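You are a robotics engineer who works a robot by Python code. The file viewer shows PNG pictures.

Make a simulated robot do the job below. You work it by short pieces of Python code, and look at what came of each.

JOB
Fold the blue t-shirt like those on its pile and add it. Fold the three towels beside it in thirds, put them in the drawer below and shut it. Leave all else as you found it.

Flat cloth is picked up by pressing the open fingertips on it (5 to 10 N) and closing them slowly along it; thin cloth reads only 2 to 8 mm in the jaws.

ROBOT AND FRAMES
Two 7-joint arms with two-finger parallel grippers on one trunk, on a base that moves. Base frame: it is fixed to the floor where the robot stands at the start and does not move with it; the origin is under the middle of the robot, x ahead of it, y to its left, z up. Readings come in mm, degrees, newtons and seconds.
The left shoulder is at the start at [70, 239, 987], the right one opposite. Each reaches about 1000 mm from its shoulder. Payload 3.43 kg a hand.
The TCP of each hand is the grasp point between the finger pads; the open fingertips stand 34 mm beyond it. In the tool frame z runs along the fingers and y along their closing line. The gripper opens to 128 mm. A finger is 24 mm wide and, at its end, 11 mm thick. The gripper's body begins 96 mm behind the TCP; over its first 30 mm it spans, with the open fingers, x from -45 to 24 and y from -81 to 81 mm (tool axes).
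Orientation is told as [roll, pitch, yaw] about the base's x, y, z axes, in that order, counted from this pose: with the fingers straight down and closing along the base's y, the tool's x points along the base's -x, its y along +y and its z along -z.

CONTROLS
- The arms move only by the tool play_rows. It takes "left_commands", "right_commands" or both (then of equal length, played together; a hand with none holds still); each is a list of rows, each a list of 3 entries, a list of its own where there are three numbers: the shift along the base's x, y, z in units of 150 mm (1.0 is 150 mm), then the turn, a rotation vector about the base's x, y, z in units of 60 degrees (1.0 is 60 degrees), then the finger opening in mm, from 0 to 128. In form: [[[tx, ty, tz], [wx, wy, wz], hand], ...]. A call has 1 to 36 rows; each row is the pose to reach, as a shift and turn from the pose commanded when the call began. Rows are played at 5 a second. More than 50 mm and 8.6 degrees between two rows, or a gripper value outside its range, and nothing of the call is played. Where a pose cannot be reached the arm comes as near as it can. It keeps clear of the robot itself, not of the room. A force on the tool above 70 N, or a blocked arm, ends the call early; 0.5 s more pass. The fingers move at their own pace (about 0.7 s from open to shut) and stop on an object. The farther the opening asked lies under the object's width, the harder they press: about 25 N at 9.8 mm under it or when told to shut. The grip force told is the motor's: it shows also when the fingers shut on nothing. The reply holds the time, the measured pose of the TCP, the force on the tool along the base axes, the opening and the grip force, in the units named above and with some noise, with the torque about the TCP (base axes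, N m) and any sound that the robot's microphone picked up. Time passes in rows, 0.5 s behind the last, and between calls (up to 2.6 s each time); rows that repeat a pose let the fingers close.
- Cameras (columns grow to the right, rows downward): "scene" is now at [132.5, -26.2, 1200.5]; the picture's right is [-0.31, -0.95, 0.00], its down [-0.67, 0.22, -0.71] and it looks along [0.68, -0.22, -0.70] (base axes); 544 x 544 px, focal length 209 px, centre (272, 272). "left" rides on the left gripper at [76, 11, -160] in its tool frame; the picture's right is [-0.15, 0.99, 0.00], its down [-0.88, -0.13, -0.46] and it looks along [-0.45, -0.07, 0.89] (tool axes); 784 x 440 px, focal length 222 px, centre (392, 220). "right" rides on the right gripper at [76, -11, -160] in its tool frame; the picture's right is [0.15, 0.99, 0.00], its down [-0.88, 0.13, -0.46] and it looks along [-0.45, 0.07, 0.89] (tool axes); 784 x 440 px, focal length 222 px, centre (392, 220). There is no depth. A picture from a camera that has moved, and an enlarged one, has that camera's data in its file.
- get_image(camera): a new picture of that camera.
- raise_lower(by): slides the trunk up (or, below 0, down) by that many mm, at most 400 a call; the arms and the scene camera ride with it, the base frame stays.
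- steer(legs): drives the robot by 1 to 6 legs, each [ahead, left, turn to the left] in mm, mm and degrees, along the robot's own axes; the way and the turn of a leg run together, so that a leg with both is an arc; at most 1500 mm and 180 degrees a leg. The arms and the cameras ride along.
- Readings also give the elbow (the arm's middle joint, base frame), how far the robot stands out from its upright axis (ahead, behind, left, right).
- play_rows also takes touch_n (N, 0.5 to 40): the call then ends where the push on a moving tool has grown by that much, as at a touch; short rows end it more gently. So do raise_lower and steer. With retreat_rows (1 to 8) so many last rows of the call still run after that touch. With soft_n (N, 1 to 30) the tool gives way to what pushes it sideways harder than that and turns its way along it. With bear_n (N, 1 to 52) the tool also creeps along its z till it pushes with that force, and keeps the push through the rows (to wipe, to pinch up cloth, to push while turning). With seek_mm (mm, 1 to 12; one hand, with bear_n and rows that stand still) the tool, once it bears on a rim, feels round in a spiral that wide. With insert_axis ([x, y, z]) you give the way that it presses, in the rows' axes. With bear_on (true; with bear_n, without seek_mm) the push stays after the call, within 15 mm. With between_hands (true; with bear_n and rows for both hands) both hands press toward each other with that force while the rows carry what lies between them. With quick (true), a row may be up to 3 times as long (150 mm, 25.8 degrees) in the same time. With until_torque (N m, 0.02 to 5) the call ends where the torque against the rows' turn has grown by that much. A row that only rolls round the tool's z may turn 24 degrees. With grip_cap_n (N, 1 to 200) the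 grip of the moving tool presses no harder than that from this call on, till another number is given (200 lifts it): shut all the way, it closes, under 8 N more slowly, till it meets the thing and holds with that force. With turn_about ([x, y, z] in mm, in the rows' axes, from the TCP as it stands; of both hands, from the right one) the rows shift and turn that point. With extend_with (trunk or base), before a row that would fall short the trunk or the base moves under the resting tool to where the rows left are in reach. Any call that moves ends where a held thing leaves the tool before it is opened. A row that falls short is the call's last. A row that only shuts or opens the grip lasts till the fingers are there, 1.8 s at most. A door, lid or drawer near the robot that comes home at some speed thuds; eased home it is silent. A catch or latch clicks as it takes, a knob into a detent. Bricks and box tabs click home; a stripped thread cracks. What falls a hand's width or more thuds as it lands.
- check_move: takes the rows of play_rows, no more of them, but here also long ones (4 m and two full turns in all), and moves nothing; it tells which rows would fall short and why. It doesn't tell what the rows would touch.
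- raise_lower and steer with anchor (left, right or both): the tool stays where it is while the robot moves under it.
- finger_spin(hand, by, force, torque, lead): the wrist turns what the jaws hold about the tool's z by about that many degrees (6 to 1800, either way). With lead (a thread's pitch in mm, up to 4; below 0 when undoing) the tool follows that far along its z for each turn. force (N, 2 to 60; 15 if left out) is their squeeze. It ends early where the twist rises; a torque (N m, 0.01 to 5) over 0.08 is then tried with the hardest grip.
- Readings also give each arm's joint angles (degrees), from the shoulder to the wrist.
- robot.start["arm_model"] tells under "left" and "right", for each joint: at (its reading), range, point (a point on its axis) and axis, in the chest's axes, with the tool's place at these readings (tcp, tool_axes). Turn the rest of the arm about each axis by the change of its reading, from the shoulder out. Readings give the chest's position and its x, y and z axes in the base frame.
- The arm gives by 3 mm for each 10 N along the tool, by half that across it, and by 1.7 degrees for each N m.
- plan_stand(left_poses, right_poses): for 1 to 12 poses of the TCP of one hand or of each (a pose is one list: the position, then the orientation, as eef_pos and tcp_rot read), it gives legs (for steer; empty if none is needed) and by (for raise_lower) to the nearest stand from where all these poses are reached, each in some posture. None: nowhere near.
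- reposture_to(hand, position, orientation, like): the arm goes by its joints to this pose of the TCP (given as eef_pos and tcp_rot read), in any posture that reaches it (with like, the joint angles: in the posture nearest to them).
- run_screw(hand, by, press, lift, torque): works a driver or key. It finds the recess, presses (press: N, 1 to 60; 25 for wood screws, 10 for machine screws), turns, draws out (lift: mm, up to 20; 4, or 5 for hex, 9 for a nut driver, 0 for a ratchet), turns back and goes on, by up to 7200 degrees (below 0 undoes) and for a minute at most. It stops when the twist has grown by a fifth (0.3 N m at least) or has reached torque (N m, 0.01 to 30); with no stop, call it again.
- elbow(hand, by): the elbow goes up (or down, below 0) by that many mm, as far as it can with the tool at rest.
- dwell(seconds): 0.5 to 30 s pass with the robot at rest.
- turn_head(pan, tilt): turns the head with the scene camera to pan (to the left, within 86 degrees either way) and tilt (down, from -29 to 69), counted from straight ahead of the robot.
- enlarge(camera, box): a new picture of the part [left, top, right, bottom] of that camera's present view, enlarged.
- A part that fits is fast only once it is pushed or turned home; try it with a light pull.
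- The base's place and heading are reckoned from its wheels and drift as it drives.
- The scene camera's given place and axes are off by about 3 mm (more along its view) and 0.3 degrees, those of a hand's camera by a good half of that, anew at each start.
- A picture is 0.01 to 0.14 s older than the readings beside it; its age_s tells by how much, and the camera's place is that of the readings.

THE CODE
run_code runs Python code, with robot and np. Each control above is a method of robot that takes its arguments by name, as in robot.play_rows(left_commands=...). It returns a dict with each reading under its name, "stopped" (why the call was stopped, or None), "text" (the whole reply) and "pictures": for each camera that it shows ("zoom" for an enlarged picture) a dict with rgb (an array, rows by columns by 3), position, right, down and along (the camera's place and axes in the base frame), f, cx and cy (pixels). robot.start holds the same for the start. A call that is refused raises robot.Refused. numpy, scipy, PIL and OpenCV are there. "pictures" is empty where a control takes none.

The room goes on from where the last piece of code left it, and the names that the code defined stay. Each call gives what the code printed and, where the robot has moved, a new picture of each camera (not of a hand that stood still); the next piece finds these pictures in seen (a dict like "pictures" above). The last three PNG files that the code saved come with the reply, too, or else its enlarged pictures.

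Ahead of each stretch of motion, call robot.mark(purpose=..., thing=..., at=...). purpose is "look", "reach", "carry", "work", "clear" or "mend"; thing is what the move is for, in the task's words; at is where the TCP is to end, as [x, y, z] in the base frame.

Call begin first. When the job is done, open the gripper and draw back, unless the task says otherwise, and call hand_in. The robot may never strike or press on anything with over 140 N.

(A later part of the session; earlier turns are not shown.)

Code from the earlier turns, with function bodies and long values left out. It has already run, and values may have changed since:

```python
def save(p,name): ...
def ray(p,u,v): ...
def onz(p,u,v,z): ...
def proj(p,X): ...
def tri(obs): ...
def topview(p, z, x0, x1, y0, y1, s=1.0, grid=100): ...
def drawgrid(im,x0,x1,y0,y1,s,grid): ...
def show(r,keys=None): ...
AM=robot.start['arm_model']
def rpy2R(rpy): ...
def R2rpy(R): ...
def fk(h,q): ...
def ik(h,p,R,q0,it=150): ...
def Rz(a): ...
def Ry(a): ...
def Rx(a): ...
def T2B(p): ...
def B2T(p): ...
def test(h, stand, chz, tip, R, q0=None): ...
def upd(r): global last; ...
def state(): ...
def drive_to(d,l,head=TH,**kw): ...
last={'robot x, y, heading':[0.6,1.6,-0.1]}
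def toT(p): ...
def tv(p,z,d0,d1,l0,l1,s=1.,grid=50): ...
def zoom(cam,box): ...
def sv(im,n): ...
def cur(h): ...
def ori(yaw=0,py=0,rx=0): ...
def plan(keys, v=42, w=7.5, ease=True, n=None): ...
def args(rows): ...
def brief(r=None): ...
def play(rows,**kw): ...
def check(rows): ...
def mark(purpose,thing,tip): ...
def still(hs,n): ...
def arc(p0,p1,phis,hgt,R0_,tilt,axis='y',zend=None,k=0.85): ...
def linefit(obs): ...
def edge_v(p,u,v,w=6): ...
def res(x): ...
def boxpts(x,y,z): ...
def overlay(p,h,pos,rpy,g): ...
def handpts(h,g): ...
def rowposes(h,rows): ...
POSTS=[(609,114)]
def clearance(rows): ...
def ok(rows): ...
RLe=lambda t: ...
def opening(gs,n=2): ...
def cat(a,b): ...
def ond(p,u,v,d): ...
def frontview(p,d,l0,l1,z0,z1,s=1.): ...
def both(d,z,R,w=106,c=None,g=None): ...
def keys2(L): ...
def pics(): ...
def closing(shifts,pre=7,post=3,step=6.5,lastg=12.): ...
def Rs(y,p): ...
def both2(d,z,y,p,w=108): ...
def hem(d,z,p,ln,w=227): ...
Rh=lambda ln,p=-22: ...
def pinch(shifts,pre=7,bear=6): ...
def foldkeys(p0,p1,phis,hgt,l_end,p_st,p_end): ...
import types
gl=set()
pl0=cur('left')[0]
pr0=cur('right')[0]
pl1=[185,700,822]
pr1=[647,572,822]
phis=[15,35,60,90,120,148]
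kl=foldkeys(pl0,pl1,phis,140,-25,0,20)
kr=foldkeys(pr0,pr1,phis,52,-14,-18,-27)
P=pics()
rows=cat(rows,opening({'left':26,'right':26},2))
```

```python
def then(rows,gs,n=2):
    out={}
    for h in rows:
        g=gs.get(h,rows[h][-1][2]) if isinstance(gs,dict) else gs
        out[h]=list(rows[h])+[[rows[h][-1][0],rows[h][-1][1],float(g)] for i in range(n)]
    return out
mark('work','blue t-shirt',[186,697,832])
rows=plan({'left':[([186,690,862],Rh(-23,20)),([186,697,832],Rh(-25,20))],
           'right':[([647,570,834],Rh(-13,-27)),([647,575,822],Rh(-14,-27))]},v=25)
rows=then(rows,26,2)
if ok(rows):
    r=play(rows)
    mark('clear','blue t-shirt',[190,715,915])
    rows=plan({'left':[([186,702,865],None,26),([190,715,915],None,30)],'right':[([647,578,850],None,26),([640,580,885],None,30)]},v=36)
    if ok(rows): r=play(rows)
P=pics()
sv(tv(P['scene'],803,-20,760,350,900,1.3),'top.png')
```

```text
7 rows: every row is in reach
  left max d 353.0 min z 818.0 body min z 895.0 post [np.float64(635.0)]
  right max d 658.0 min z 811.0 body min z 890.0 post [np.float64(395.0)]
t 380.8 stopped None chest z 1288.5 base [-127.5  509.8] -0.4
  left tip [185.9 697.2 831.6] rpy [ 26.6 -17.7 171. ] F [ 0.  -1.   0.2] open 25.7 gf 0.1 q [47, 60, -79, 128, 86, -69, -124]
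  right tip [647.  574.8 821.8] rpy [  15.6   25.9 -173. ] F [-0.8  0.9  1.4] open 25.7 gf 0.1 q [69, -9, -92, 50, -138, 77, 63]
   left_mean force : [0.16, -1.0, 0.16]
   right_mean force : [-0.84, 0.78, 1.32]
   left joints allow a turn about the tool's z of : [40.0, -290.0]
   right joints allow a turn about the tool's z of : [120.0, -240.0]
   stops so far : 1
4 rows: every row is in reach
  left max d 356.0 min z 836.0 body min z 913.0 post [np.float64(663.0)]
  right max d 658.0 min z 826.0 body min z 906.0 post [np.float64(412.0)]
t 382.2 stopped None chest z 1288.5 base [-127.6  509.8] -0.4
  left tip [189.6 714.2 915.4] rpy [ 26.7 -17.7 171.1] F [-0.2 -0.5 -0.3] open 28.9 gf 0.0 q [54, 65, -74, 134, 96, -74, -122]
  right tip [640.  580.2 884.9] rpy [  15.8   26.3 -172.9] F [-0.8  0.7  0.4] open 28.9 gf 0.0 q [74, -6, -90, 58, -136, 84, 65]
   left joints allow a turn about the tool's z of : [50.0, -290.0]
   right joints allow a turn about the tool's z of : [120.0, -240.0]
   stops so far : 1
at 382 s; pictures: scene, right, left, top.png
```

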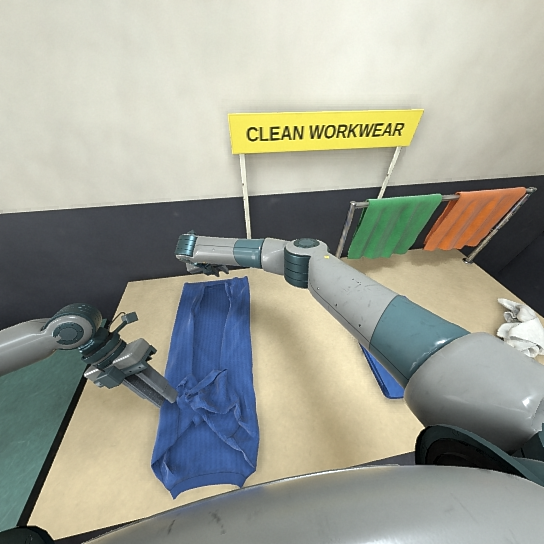

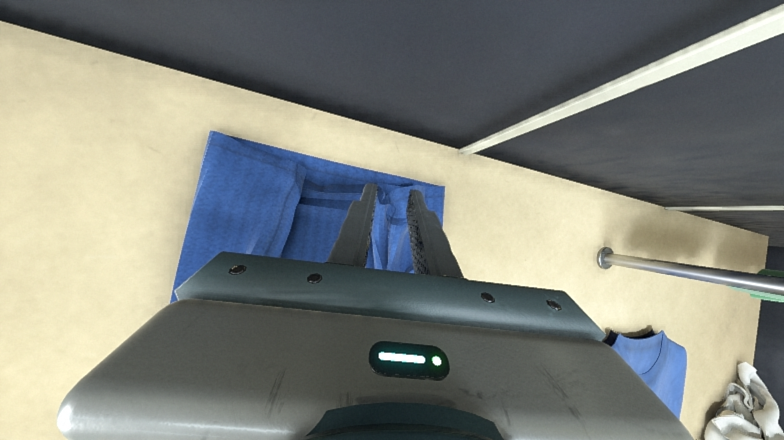

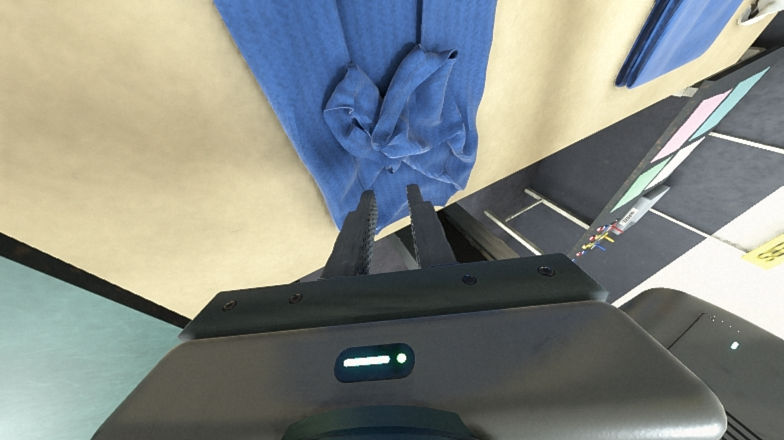

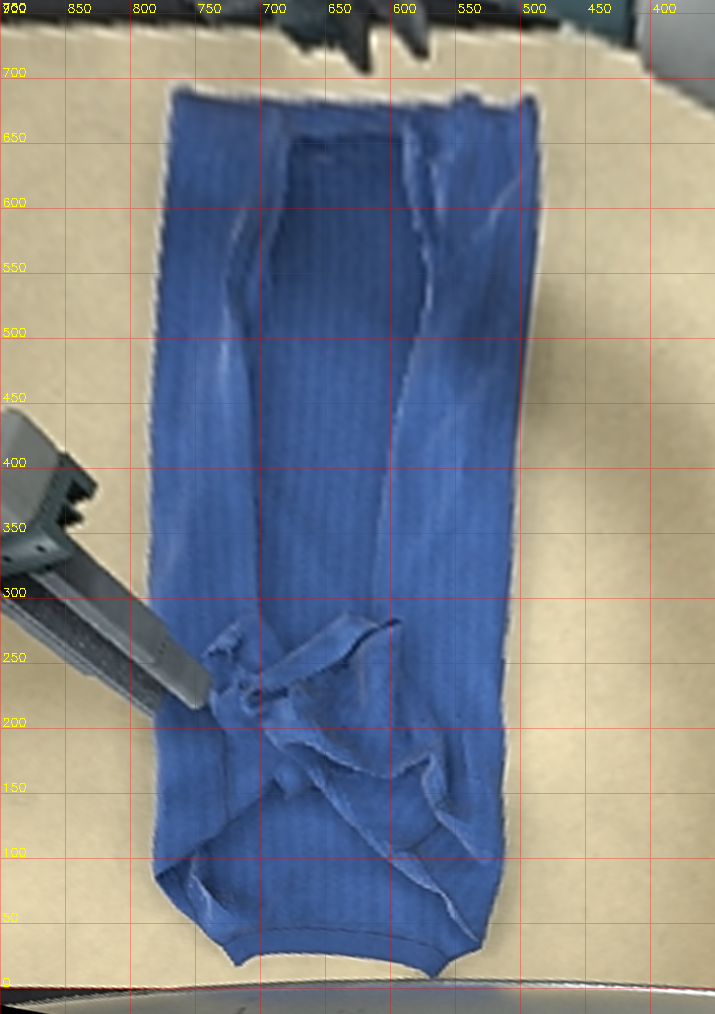

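```python
sv(tv(P['right'],804,560,740,440,820,2.6),'top.png')
sv(tv(P['left'],806,0,400,460,820,2.4),'top2.png')
z=zoom('scene',[140,350,280,510]); save(z,'z.png')
print(POSTS)
```

```text
[(609, 114)]
at 382 s; pictures: top.png, top2.png, z.png
```

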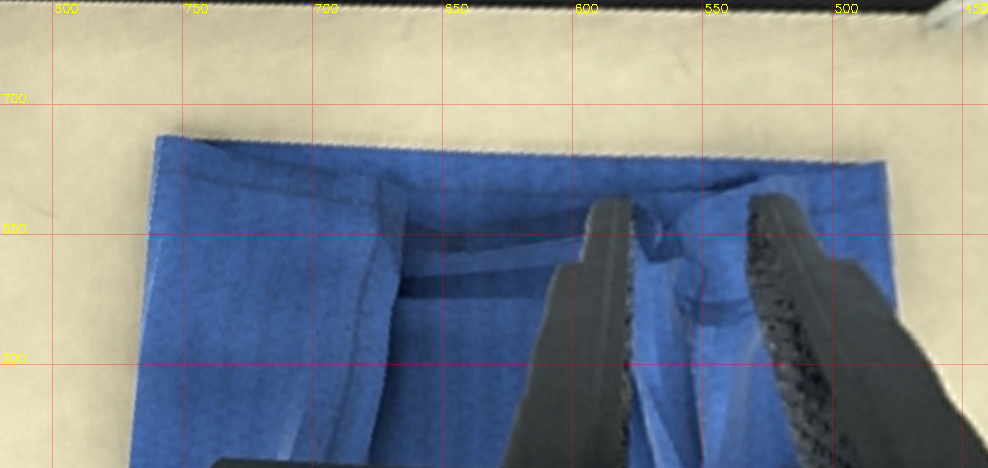

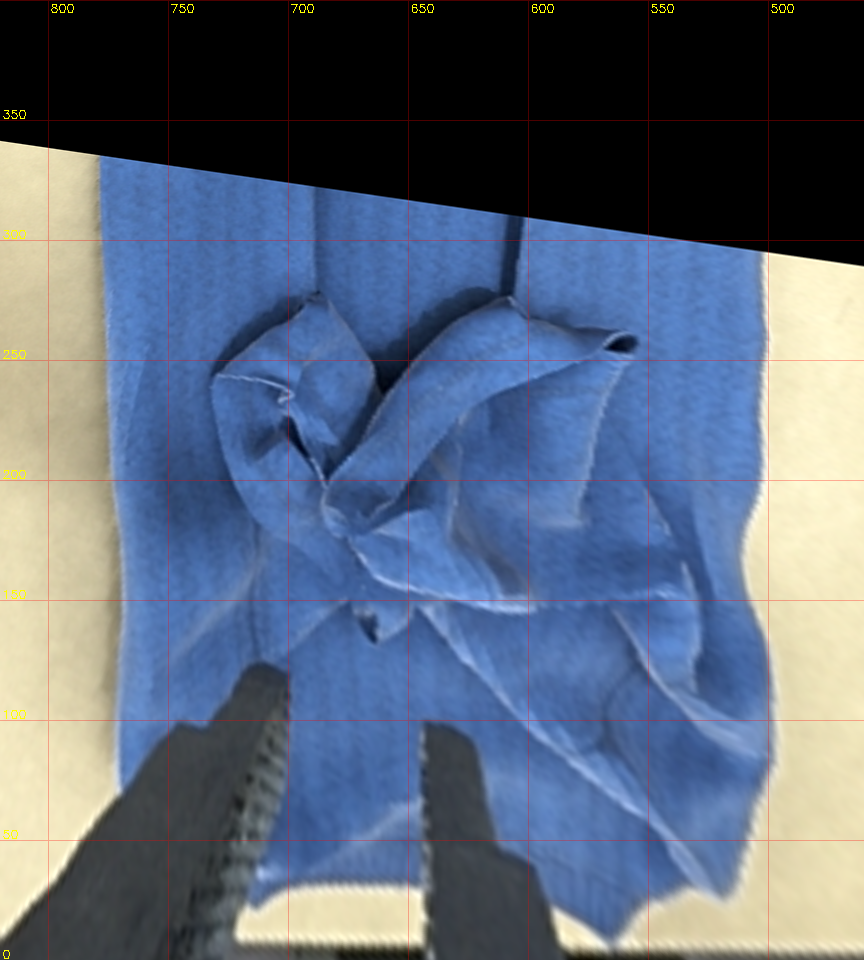

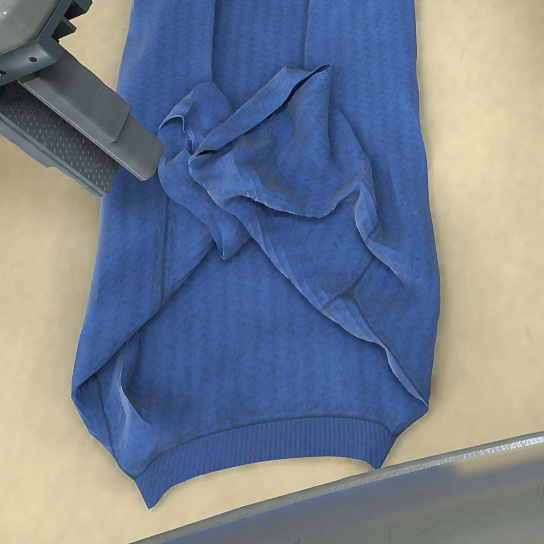

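```python
RYL=ori(-90); RYR=ori(90)
for h,tip,R_,q0 in (('left',[668,744,803],RYL,None),('right',[660,497,803],RYR,None),('right',[660,497,803],RYL,None)):
    for st in ((-100,622),(-80,622)):
        print(h,st,[np.round(x) for x in test(h,st,1288,tip,R_,last[h+'_joints'] if h+'_joints' in last else None)[:3]])
print([k for k in last.keys()])
for h,tip,R_ in (('left',[35,760,825],Ry(-20)@RYL),('right',[35,520,825],Ry(-20)@RYR),('left',[-65,730,800],Ry(-90)@RYL),('right',[-65,555,800],Ry(-90)@RYR),('left',[-4,730,800],Ry(-90)@RYL),('right',[-4,555,800],Ry(-90)@RYR)):
    for st in ((-430,622),(-480,622)):
        print(h,tip,st,[np.round(x) for x in test(h,st,1288,tip,R_)])
```

```text
left (-100, 622) [array([ 73.,   9., -91.,  42.,  81., -75., -56.]), np.float64(0.0), np.float64(0.0)]
left (-80, 622) [array([ 73.,  13., -91.,  51.,  80., -76., -50.]), np.float64(0.0), np.float64(0.0)]
right (-100, 622) [array([  84.,   19., -116.,   69.,  -94.,   57., -170.]), np.float64(29.0), np.float64(46.0)]
right (-80, 622) [array([  86.,   19., -119.,   73.,  -94.,   56., -170.]), np.float64(27.0), np.float64(43.0)]
right (-100, 622) [array([  72.,   11.,  -89.,   46., -101.,   76.,  -54.]), np.float64(0.0), np.float64(0.0)]
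right (-80, 622) [array([  72.,   15.,  -89.,   54., -102.,   77.,  -49.]), np.float64(0.0), np.float64(0.0)]
['stopped', 'text', 'time', 'left_eef_pos', 'left_tcp_rot', 'left_ft_force', 'left_wrist_torque', 'left_gripper_width', 'left_grip_force', 'left_joint angles', 'left_elbow', 'right_eef_pos', 'right_tcp_rot', 'right_ft_force', 'right_wrist_torque', 'right_gripper_width', 'right_grip_force', 'right_joint angles', 'right_elbow', "left joints allow a turn about the tool's z of", "right joints allow a turn about the tool's z of", 'trunk travel left (down, up)', 'robot x, y, heading', 'stands out', 'chest position', 'chest axes', 'head pan, tilt', 'stops so far', 'pictures']
left [35, 760, 825] (-430, 622) [array([  73.,   35., -112.,  132.,   38.,  -82.,   17.]), np.float64(0.0), np.float64(0.0), array([  -8., 1081., 1172.])]
left [35, 760, 825] (-480, 622) [array([  74.,   35., -109.,  124.,   42.,  -78.,   10.]), np.float64(0.0), np.float64(0.0), array([ -56., 1083., 1180.])]
right [35, 520, 825] (-430, 622) [array([  75.,   29., -114.,  130., -140.,   83., -159.]), np.float64(0.0), np.float64(0.0), array([  14.,  204., 1175.])]
right [35, 520, 825] (-480, 622) [array([  78.,   29., -114.,  123., -136.,   77., -164.]), np.float64(0.0), np.float64(0.0), array([ -29.,  204., 1197.])]
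left [-65, 730, 800] (-430, 622) [array([  24.,   26., -119.,  108.,  -74., -113.,   16.]), np.float64(0.0), np.float64(0.0), array([-212., 1022.,  918.])]
left [-65, 730, 800] (-480, 622) [array([  31.,   25., -122.,  107.,  -66., -113.,   20.]), np.float64(0.0), np.float64(0.0), array([-216., 1015.,  937.])]
right [-65, 555, 800] (-430, 622) [array([  53.,  -21., -145.,  117., -162.,  113.,  -98.]), np.float64(197.0), np.float64(53.0), array([ -60.,  554., 1031.])]
right [-65, 555, 800] (-480, 622) [array([  59.,  -21., -145.,  115., -162.,  113.,  -99.]), np.float64(187.0), np.float64(46.0), array([ -86.,  554., 1063.])]
left [-4, 730, 800] (-430, 622) [array([  33.,   24., -122.,  107.,  -64., -113.,   21.]), np.float64(0.0), np.float64(0.0), array([-155., 1013.,  941.])]
left [-4, 730, 800] (-480, 622) [array([  40.,   22., -126.,  105.,  -56., -113.,   27.]), np.float64(0.0), np.float64(0.0), array([-159., 1001.,  967.])]
right [-4, 555, 800] (-430, 622) [array([  60.,  -20., -145.,  114., -162.,  113.,  -99.]), np.float64(178.0), np.float64(44.0), array([ -30.,  548., 1067.])]
right [-4, 555, 800] (-480, 622) [array([  64.,  -17., -145.,  109., -162.,  113., -101.]), np.float64(141.0), np.float64(35.0), array([ -56.,  525., 1088.])]
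at 382 s; pictures: none, as the robot has not moved
```

```python
print(AM['left']['range'] if 'range' in AM['left'] else AM['left'].keys()); print(AM['right']['range'])
def chain(h,seq,q0=None):
    q=np.array(q0 if q0 is not None else last[h+'_joint angles'],float)
    for st,chz,tip,R_ in seq:
        q,e,a,el=test(h,st,chz,tip,R_,q)
        print('  ',h,st,chz,tip,np.round(q),e,a,np.round(el))
    return q
for nm,RR in (('RYR',RYR),('RYL',RYL)):
    print(nm)
    mid=ori(135) if nm=='RYR' else ori(-135)
    chain('right',[((-90,622),1288,[660,560,860],mid),((-90,622),1288,[660,497,803],RR),((-90,622),1288,[510,500,960],RR),((-430,622),1288,[35,520,825],Ry(-20)@RR),((-430,622),1288,[100,560,825],RR),
      ((-430,622),1288,[-30,555,850],Ry(-30)@RR),((-430,622),1288,[-50,555,830],Ry(-60)@RR),((-430,622),1288,[-65,555,800],Ry(-90)@RR),((-430,622),1288,[-4,555,800],Ry(-90)@RR)])
chain('left',[((-90,622),1288,[500,760,900],ori(-135)),((-90,622),1288,[668,744,803],RYL),((-90,622),1288,[510,750,960],RYL),((-430,622),1288,[35,760,825],Ry(-20)@RYL),((-430,622),1288,[100,730,825],RYL),
      ((-430,622),1288,[-30,730,850],Ry(-30)@RYL),((-430,622),1288,[-50,730,830],Ry(-60)@RYL),((-430,622),1288,[-65,730,800],Ry(-90)@RYL),((-430,622),1288,[-4,730,800],Ry(-90)@RYL)])
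print(last['trunk travel left (down, up)'],last['stands out'])
```

```text
[[-66.0, 170.0], [-23.0, 147.0], [-147.0, 147.0], [2.0, 144.0], [-164.0, 164.0], [-115.0, 115.0], [-172.0, 172.0]]
[[-66.0, 170.0], [-23.0, 147.0], [-147.0, 147.0], [2.0, 144.0], [-164.0, 164.0], [-115.0, 115.0], [-172.0, 172.0]]
RYR
   right (-90, 622) 1288 [660, 560, 860] [  68.    6.  -67.   51. -120.   91.   85.] 0.0 0.0 [ 383.  366. 1139.]
   right (-90, 622) 1288 [660, 497, 803] [  62.   10.  -62.   50. -125.   88.  123.] 0.2 0.0 [ 365.  334. 1102.]
   right (-90, 622) 1288 [510, 500, 960] [  63.   26.  -60.  100. -112.  110.  155.] 0.0 0.0 [ 345.  224. 1125.]
   right (-430, 622) 1288 [35, 520, 825] [  35.   29.  -66.  130. -153.  107.  166.] 0.0 0.0 [-123.  204.  978.]
   right (-430, 622) 1288 [100, 560, 825] [  47.   20.  -63.  104. -127.  106.  159.] 0.0 0.0 [ -45.  263. 1022.]
   right (-430, 622) 1288 [-30, 555, 850] [  33.   24.  -78.  141. -162.  113.  170.] 28.8 11.6 [-130.  240.  955.]
   right (-430, 622) 1288 [-50, 555, 830] [  40.   26. -109.  142. -162.  113.  170.] 127.2 56.7 [-111.  222.  978.]
   right (-430, 622) 1288 [-65, 555, 800] [  47.   21. -142.  142. -162.  113.  170.] 232.9 102.5 [-79. 250. 992.]
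   right (-430, 622) 1288 [-4, 555, 800] [  52.   23. -137.  142. -162.  113.  170.] 218.4 94.7 [ -54.  239. 1023.]
RYL
   right (-90, 622) 1288 [660, 560, 860] [  73.    8.  -81.   51. -107.   85.   -2.] 0.0 0.0 [ 393.  356. 1171.]
   right (-90, 622) 1288 [660, 497, 803] [  70.   13.  -84.   50. -106.   79.  -52.] 0.0 0.0 [ 382.  320. 1148.]
   right (-90, 622) 1288 [510, 500, 960] [  78.   30.  -82.  100. -100.   94.  -21.] 0.0 0.0 [ 361.  197. 1214.]
   right (-430, 622) 1288 [35, 520, 825] [  61.   32.  -97.  130. -143.   92.   10.] 0.0 0.0 [ -27.  184. 1103.]
   right (-430, 622) 1288 [100, 560, 825] [  66.   24.  -88.  104. -113.   87.  -10.] 0.0 0.0 [  10.  235. 1125.]
   right (-430, 622) 1288 [-30, 555, 850] [  63.   21. -110.  141. -155.  108.   29.] 0.0 0.0 [   3.  262. 1092.]
   right (-430, 622) 1288 [-50, 555, 830] [  68.  -11. -145.  135. -162.  113.   75.] 82.7 20.4 [  20.  483. 1112.]
   right (-430, 622) 1288 [-65, 555, 800] [  53.  -21. -145.  117. -162.  113.   82.] 196.8 53.5 [ -60.  554. 1031.]
   right (-430, 622) 1288 [-4, 555, 800] [  60.  -20. -145.  114. -162.  113.   81.] 178.1 43.7 [ -30.  548. 1067.]
   left (-90, 622) 1288 [500, 760, 900] [ 70.  32. -80. 101.  73. -93. -67.] 0.3 0.0 [ 342. 1059. 1164.]
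   left (-90, 622) 1288 [668, 744, 803] [ 67.  10. -76.  47.  68. -82. -55.] 0.0 0.0 [ 379.  909. 1134.]
   left (-90, 622) 1288 [510, 750, 960] [  72.   29.  -74.  101.   76. -100.  -22.] 0.0 0.0 [ 354. 1046. 1179.]
   left (-430, 622) 1288 [35, 760, 825] [ 52.  38. -86. 132.  34. -95.  -0.] 0.0 0.0 [ -74. 1098. 1069.]
   left (-430, 622) 1288 [100, 730, 825] [ 59.  30. -80. 107.  63. -92. -16.] 0.0 0.0 [ -21. 1046. 1097.]
   left (-430, 622) 1288 [-30, 730, 850] [  52.   30. -100.  142.   18. -110.   15.] 11.9 1.9 [ -55. 1048. 1048.]
   left (-430, 622) 1288 [-50, 730, 830] [  31.   29. -111.  136.  -41. -113.    5.] 0.0 0.0 [-166. 1047.  952.]
   left (-430, 622) 1288 [-65, 730, 800] [  24.   26. -119.  108.  -74. -113.   16.] 0.0 0.0 [-212. 1022.  918.]
   left (-430, 622) 1288 [-4, 730, 800] [  32.   25. -122.  107.  -65. -113.   21.] 0.1 0.0 [-157. 1015.  941.]
[-770.0, 170.0] [780.0, 300.0, 690.0, 300.0]
at 382 s; pictures: none, as the robot has not moved
```

```python
for nm,RR,q0 in (('RYR',RYR,[47,20,-63,104,-127,106,159]),('RYL',RYL,[66,24,-88,104,-113,87,-10])):
  for chz in (1150,1050,950):
    for sd in (-520,-620):
        print(nm,chz,sd)
        st=(sd,622)
        q=np.array(q0,float)
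        for tip,R_ in (([-60,555,860],RR),([-60,555,850],Ry(-30)@RR),([-60,555,830],Ry(-60)@RR),([-65,555,800],Ry(-90)@RR),([-4,555,800],Ry(-90)@RR)):
            q,e,a,el=test('right',st,chz,tip,R_,q)
            if tip[2]<=800: print('    ',np.round(q),e,a,np.round(el))
```

```text
RYR 1150 -520
     [  57.   24. -125.  142. -162.  113.  170.] 184.5 80.6 [-120.  236.  917.]
     [  62.   25. -121.  142. -162.  113.  170.] 165.6 73.6 [-104.  224.  950.]
RYR 1150 -620
     [  65.   26. -119.  142. -162.  113.  170.] 163.0 69.9 [-197.  218.  969.]
     [  61.   30. -109.  135. -162.  102.  170.] 172.5 63.6 [-217.  193.  956.]
RYR 1050 -520
     [  97.  -21. -145.  142.   62. -113.  122.] 74.6 40.1 [ -55.  555. 1075.]
     [ 101.  -21. -145.  139.   40. -113.  100.] 62.4 26.9 [ -58.  555. 1101.]
RYR 1050 -620
     [  69.   26. -110.  142. -162.  113.  170.] 131.7 58.7 [-181.  224.  897.]
     [  70.   28. -107.  140. -162.  109.  170.] 133.8 54.0 [-183.  207.  912.]
RYR 950 -520
     [ 117.  -21. -145.  142.   61. -113.  121.] 88.4 31.8 [ -87.  555. 1107.]
     [ 119.  -21. -145.  142.   44. -113.  102.] 36.4 15.3 [ -92.  555. 1117.]
RYR 950 -620
     [ 118.  -21. -145.  142.   36. -113.   92.] 51.9 10.6 [-190.  555. 1113.]
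     [ 112.   -3. -145.  136.   17. -113.   67.] 21.3 5.4 [-144.  428. 1088.]
RYL 1150 -520
     [  82.  -21. -145.  130. -135.  113.  107.] 84.3 42.6 [ -63.  555. 1072.]
     [  82.  -16. -145.  129. -162.  113.   78.] 137.0 33.2 [ -51.  523. 1067.]
RYL 1150 -620
     [  85.  -13. -145.  124. -162.  113.   76.] 106.8 25.1 [-141.  502. 1087.]
     [  88.  -10. -145.  116. -162.  113.   73.] 70.9 16.5 [-131.  475. 1110.]
RYL 1050 -520
     [  97.  -21. -145.  142. -118.  113.  122.] 74.6 40.1 [ -55.  555. 1075.]
     [ 101.  -21. -145.  139. -140.  113.  100.] 62.4 26.9 [ -58.  555. 1101.]
RYL 1050 -620
     [ 100.  -19. -145.  136. -153.  113.   86.] 99.0 22.9 [-151.  539. 1097.]
     [ 100.   -8. -145.  128. -162.  113.   72.] 53.3 12.0 [-129.  461. 1098.]
RYL 950 -520
     [ 117.  -21. -145.  142. -119.  113.  121.] 88.4 31.8 [ -87.  555. 1107.]
     [ 119.  -21. -145.  142. -136.  113.  102.] 36.4 15.3 [ -92.  555. 1117.]
RYL 950 -620
     [ 118.  -21. -145.  142. -144.  113.   92.] 51.9 10.6 [-190.  555. 1113.]
     [ 112.   -4. -145.  136. -162.  113.   69.] 21.4 5.3 [-146.  433. 1091.]
at 382 s; pictures: none, as the robot has not moved
```

```python
mark('reach','blue t-shirt',[668,744,850])
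r=drive_to(-90,622); brief(r)
rows=plan({'left':[([450,790,915],Ry(-4)@ori(-135),32),([660,745,850],RYL,32)],
           'right':[([660,585,890],Ry(-12)@ori(-135),32),([652,499,850],RYL,32)]},v=44,w=8)
if ok(rows): r=play(rows)
P=pics()
sv(tv(P['left'],803,580,740,660,840,4),'top.png')
sv(tv(P['right'],803,580,740,420,600,4),'top2.png')
```

```text
t 384.2 stopped None chest z 1288.6 base [-87.  619.5] -0.1
  left tip [226.1 828.2 915.5] rpy [ 26.7 -17.7 171.4] F [-0.1 -0.7  0. ] open 28.9 gf 0.0 q [54, 65, -74, 134, 96, -74, -122]
  right tip [677.2 696.2 884.7] rpy [  15.9   26.1 -172.5] F [-1.   0.9  1.1] open 28.9 gf 0.1 q [74, -6, -90, 58, -136, 84, 65]
   stops so far : 1
15 rows: every row is in reach
  left max d 741.0 min z 850.0 body min z 944.0 post [np.float64(573.0)]
  right max d 733.0 min z 850.0 body min z 944.0 post [np.float64(340.0)]
t 388.8 stopped None chest z 1288.4 base [-87.  619.5] 0.0
  left tip [660.  746.  849.8] rpy [ -0.    0.2 -90. ] F [-0.5 -0.4 -0.1] open 32.0 gf 0.0 q [69, 14, -72, 57, 66, -89, -50]
  right tip [652.5 499.8 849.7] rpy [  0.    0.  -90.2] F [ 0.4  0.7 -0.4] open 32.0 gf 0.1 q [75, 16, -88, 60, -101, 81, -46]
   left joints allow a turn about the tool's z of : [120.0, -260.0]
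   right joints allow a turn about the tool's z of : [220.0, -120.0]
   stops so far : 1
at 389 s; pictures: scene, right, left, top.png, top2.png
```

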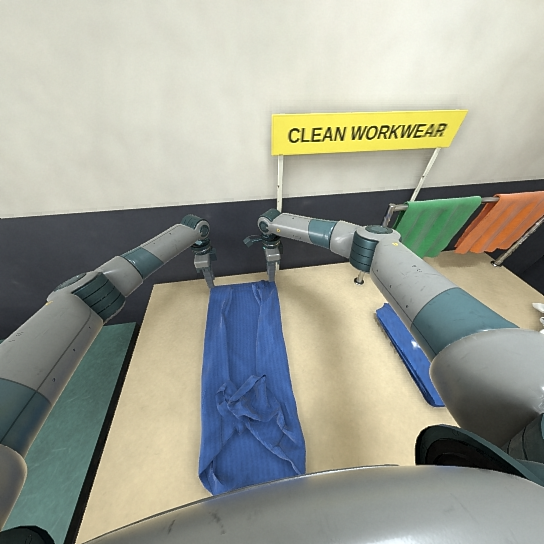

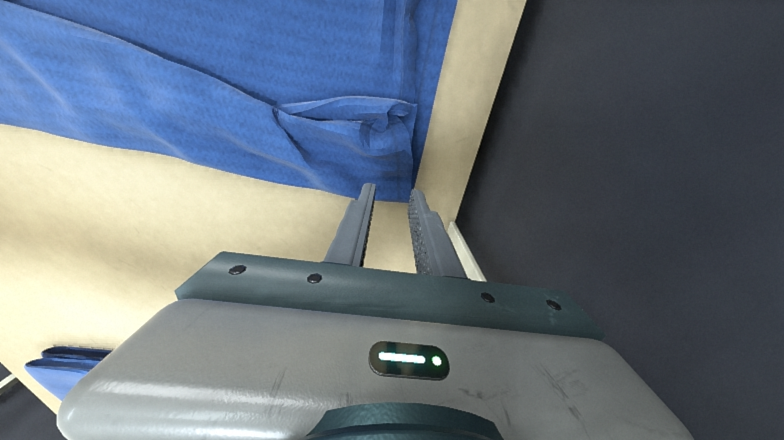

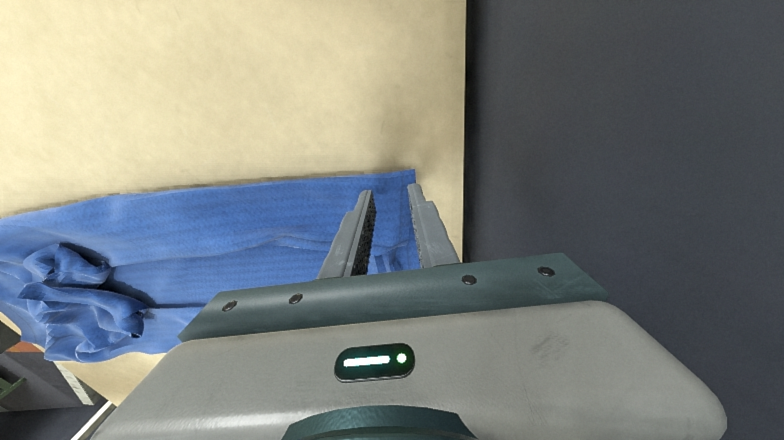

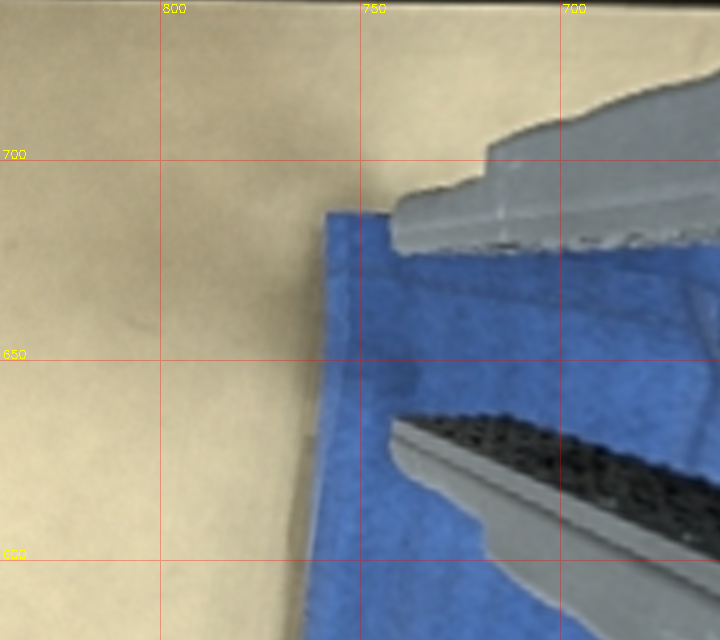

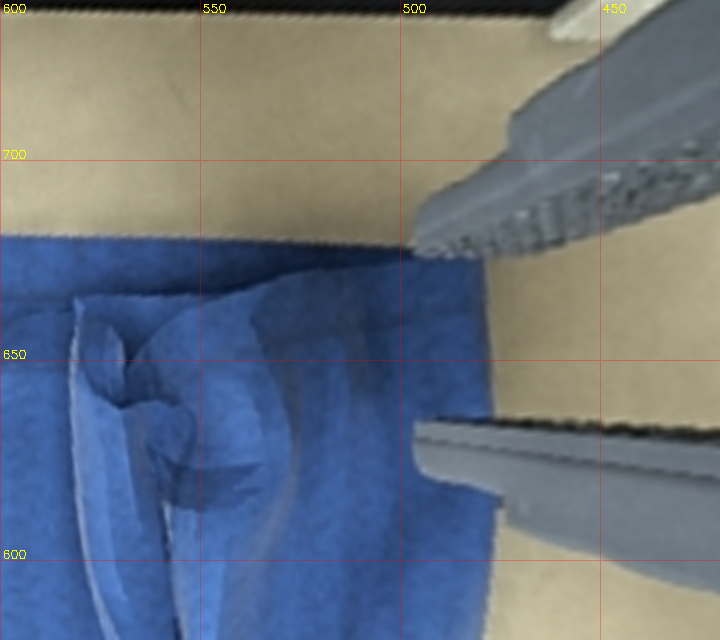

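```python
z=zoom('scene',[240,190,320,300]); save(z,'z.png')
z2=zoom('right',[400,170,560,330]); save(z2,'z2.png')
```

```text
at 389 s; pictures: z.png, z2.png
```

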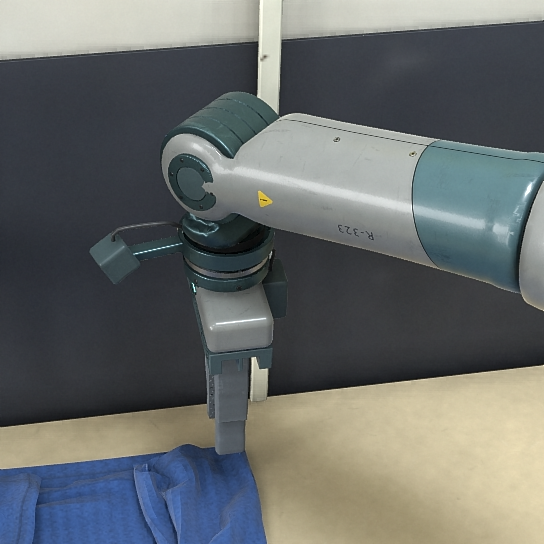

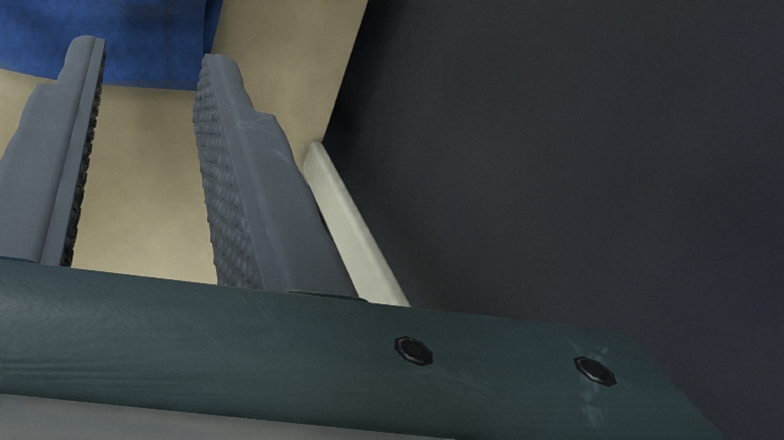

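```python
for u,v in ((251,402),(267,402),(256,453)): print(onz(toT(z),u,v,800.5))
for u,v in ((308,150),(314,141),(322,142),(198,90)): print(onz(toT(z2),u,v,800.5))
for u,v in ((259,20),(280,20)): print(ond(z,u,v,732))
for u,v in ((370,300),(410,305)): print(ond(z2,u,v,732))
```

```text
[733.2 467.5 800.5]
[730.5 452.4 800.5]
[667.8 475.2 800.5]
[730.9 456.9 800.5]
[732.4 461.7 800.5]
[736.1 461.7 800.5]
[676.5 478.6 800.5]
[ 732.   467.3 1178.3]
[ 732.   452.3 1177.1]
[732.  450.3 890.9]
[732.  466.5 910.9]
at 389 s; pictures: none, as the robot has not moved
```

```python
mark('reach','blue t-shirt',[668,742,803])
rows=plan({'left':[([668,742,813],Ry(-2.5)@RYL,32)],'right':[([658,495,813],Rx(-4)@Ry(-2.5)@RYL,32)]},v=18)
if ok(rows):
    r=play(rows)
    r=pinch({'left':[0,0,-0.7],'right':[0,0,-0.7]},pre=7,bear=7)
```

```text
4 rows: every row is in reach
  left max d 743.0 min z 812.0 body min z 905.0 post [np.float64(582.0)]
  right max d 734.0 min z 811.0 body min z 904.0 post [np.float64(343.0)]
t 390.1 stopped None chest z 1288.5 base [-87.  619.5] 0.0
  left tip [668.1 742.1 813.3] rpy [  2.4  -0.3 -90. ] F [-0.1  0.1  0.7] open 32.0 gf 0.0 q [66, 13, -72, 54, 63, -84, -51]
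  right tip [657.1 495.  813.1] rpy [  2.2  -3.8 -90.1] F [ 0.1  0.4 -0.2] open 32.0 gf 0.1 q [74, 14, -91, 57, -105, 78, -45]
   left joints allow a turn about the tool's z of : [120.0, -260.0]
   right joints allow a turn about the tool's z of : [220.0, -120.0]
   stops so far : 1
t 398.3 stopped None chest z 1288.5 base [-87.  619.5] 0.0
  left tip [668.7 741.4 804.3] rpy [  2.3  -0.3 -90.4] F [0.2 0.4 6.9] open 3.5 gf 9.0 q [66, 12, -72, 52, 63, -82, -53]
  right tip [657.6 494.8 803.2] rpy [  2.1  -3.7 -89.9] F [-0.9  0.2  6.8] open 2.7 gf 10.2 q [73, 13, -91, 55, -105, 77, -46]
   left_mean force : [0.4, 0.47, 6.62]
   right_mean force : [-0.63, -0.01, 6.71]
   left joints allow a turn about the tool's z of : [120.0, -260.0]
   right joints allow a turn about the tool's z of : [240.0, -120.0]
   stops so far : 1
at 398 s; pictures: scene, right, left
```

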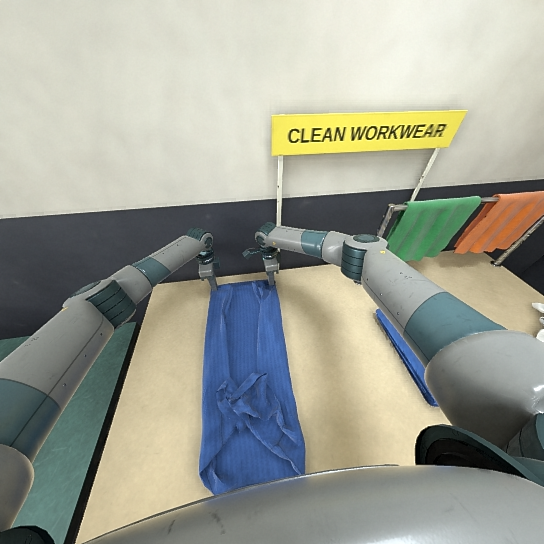

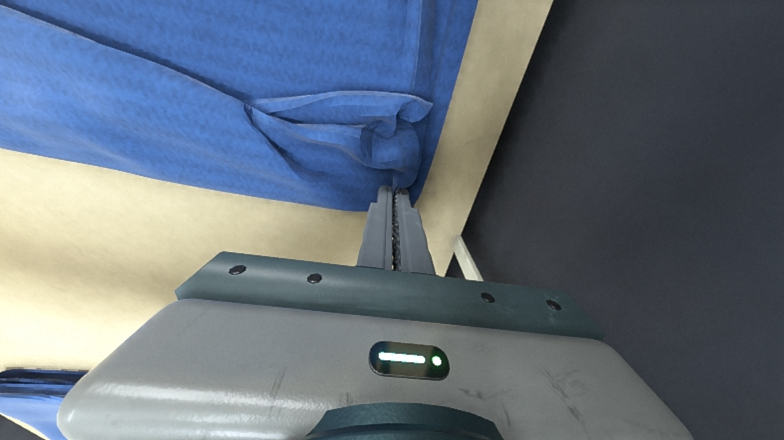

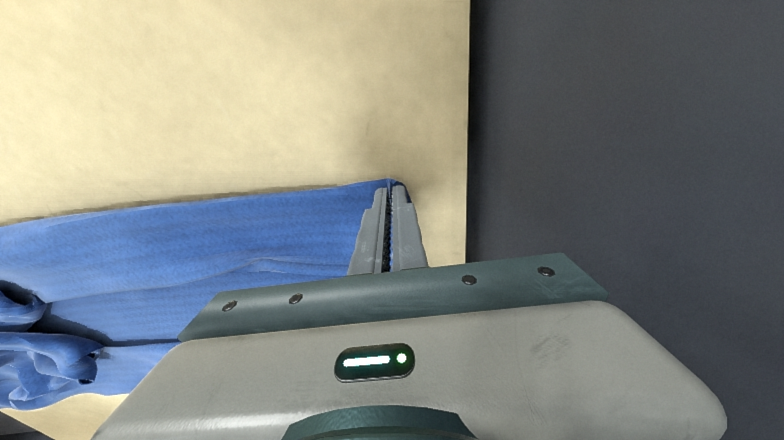

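```python
mark('work','blue t-shirt',[62,760,828])
rows=plan({'left':[([655,742,830],None),([600,744,885],None),([520,747,955],Ry(-6)@RYL)],
           'right':[([644,495,830],None),([590,496,885],Ry(-3)@RYL),([510,498,955],Ry(-6)@RYL)]},v=34)
if ok(rows): r=play(rows)
z=zoom('scene',[160,190,340,370]); save(z,'z.png')
```

```text
8 rows: every row is in reach
  left max d 737.0 min z 819.0 body min z 913.0 post [np.float64(582.0)]
  right max d 726.0 min z 818.0 body min z 912.0 post [np.float64(336.0)]
t 400.6 stopped None chest z 1288.9 base [-87.  619.5] 0.0
  left tip [519.4 747.5 951.2] rpy [  6.1  -0.1 -89.9] F [ 0.2  0.1 -0.6] open 2.7 gf 6.6 q [68, 30, -70, 105, 68, -101, -21]
  right tip [510.2 496.5 950.9] rpy [  6.4  -0.3 -90. ] F [ 0.7  0.3 -0.4] open 2.7 gf 10.9 q [81, 32, -88, 107, -105, 88, -15]
   left joints allow a turn about the tool's z of : [150.0, -200.0]
   right joints allow a turn about the tool's z of : [200.0, -160.0]
   stops so far : 1
at 401 s; pictures: scene, right, left, z.png
```

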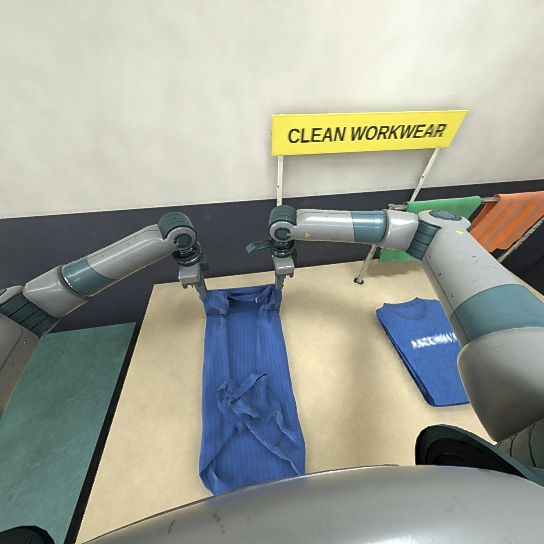

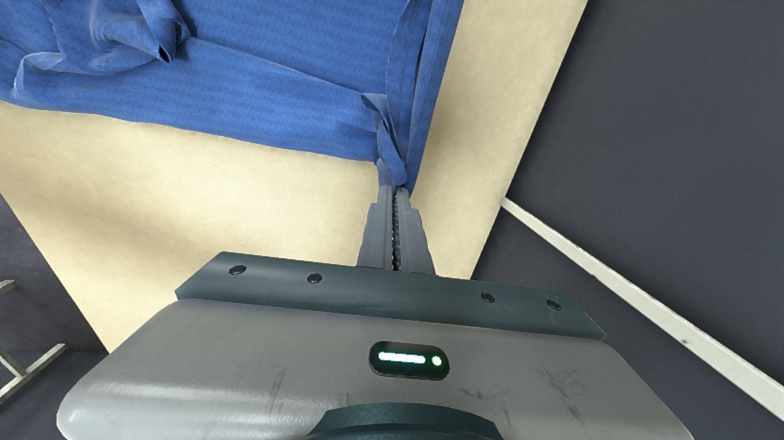

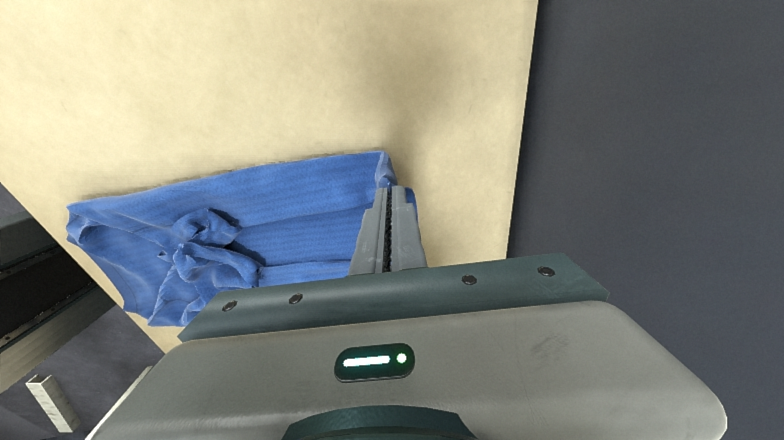

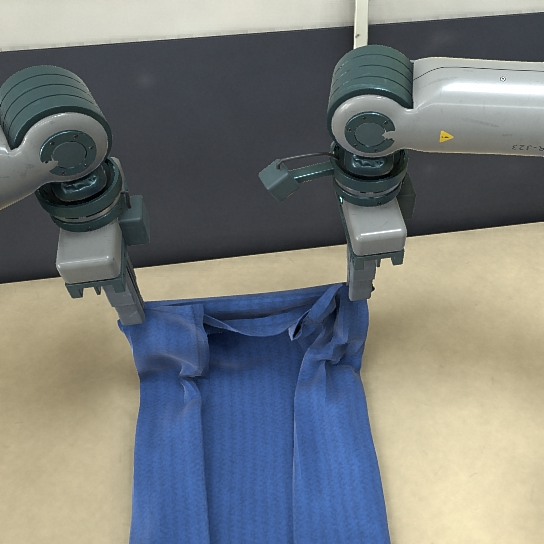

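```python
r=drive_to(-412,631); brief(r)
P=pics()
sv(tv(P['scene'],803,-40,500,440,840,2),'top.png')
```

```text
t 403.4 stopped None chest z 1289.0 base [-416.8  633.9] 0.5
  left tip [193.6 763.3 951.9] rpy [  6.1  -0.1 -89.5] F [-0.3 -0.2 -0.2] open 2.7 gf 6.4 q [68, 30, -70, 105, 68, -101, -21]
  right tip [186.5 512.  951.9] rpy [  6.4  -0.3 -89.5] F [ 0.2  0.5 -0.2] open 2.7 gf 11.2 q [81, 32, -88, 107, -105, 88, -15]
   stops so far : 1
at 405 s; pictures: scene, right, left, top.png
```

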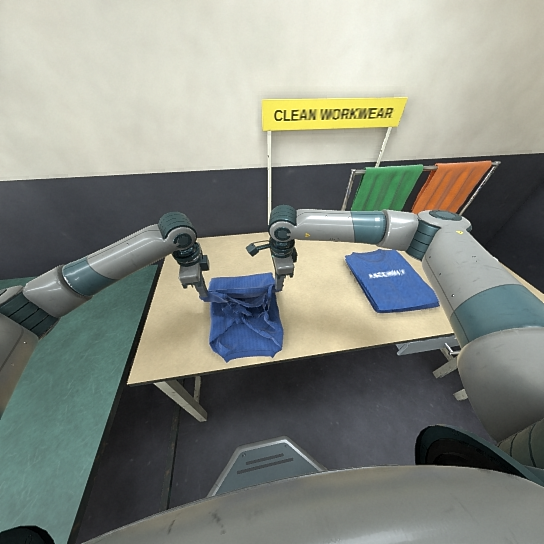

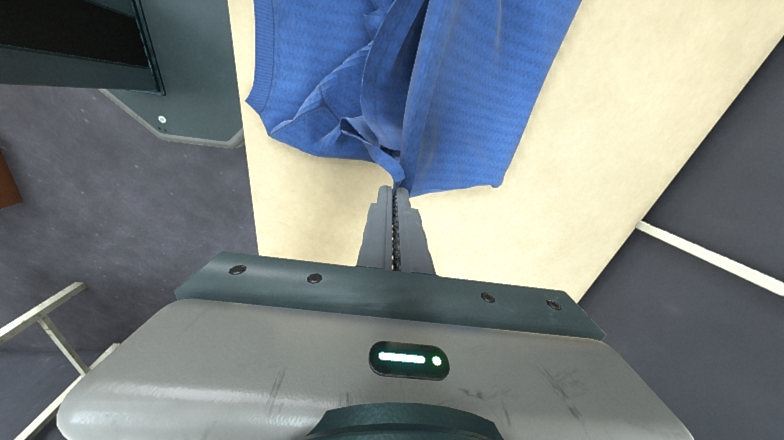

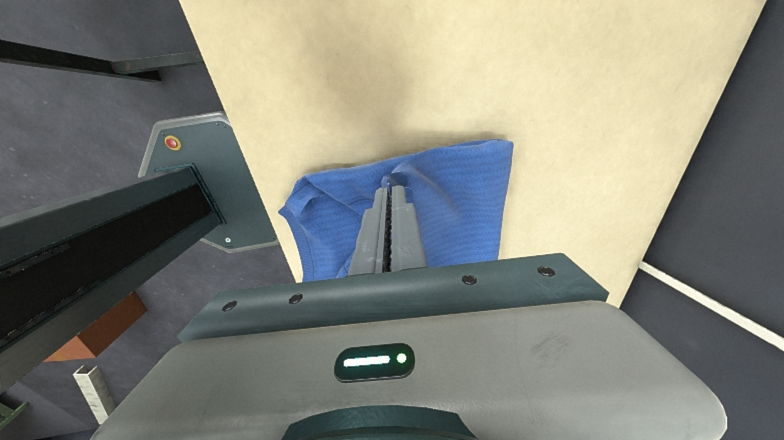

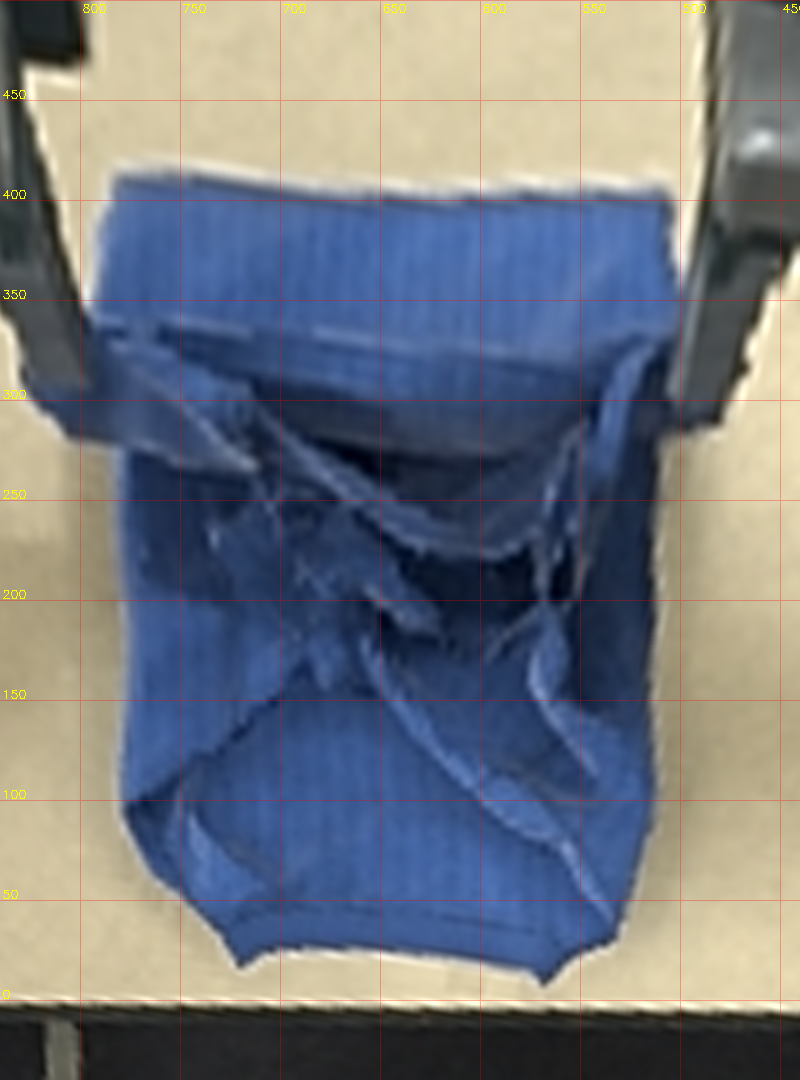

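```python
rows=plan({'left':[([140,764,925],Ry(-12)@RYL),([92,765,875],Ry(-20)@RYL),([68,765,838],Ry(-24)@RYL)],
           'right':[([132,514,925],Ry(-12)@RYL),([84,515,875],Ry(-20)@RYL),([60,515,838],Ry(-24)@RYL)]},v=28)
if ok(rows): r=play(rows)
P=pics()
z=zoom('scene',[170,260,330,420]); save(z,'z.png')
sv(tv(z,803,-40,420,440,840,2),'top.png')
```

```text
9 rows: every row is in reach
  left max d 246.0 min z 834.0 body min z 917.0 post [np.float64(705.0)]
  right max d 238.0 min z 834.0 body min z 917.0 post [np.float64(512.0)]
t 411.7 stopped None chest z 1289.0 base [-416.9  633.9] 0.5
  left tip [ 68.7 765.  837.7] rpy [ 23.9  -0.1 -89.9] F [ 0.6 -0.2 -0.1] open 2.7 gf 6.6 q [50, 36, -83, 132, 30, -97, -2]
  right tip [ 60.5 515.  837.7] rpy [ 23.8   0.  -90. ] F [0.2 0.3 1.2] open 2.7 gf 10.8 q [65, 34, -102, 133, -146, 92, 13]
   left joints allow a turn about the tool's z of : [220.0, -240.0]
   right joints allow a turn about the tool's z of : [200.0, -220.0]
   stops so far : 1
at 414 s; pictures: scene, right, left, z.png, top.png
```

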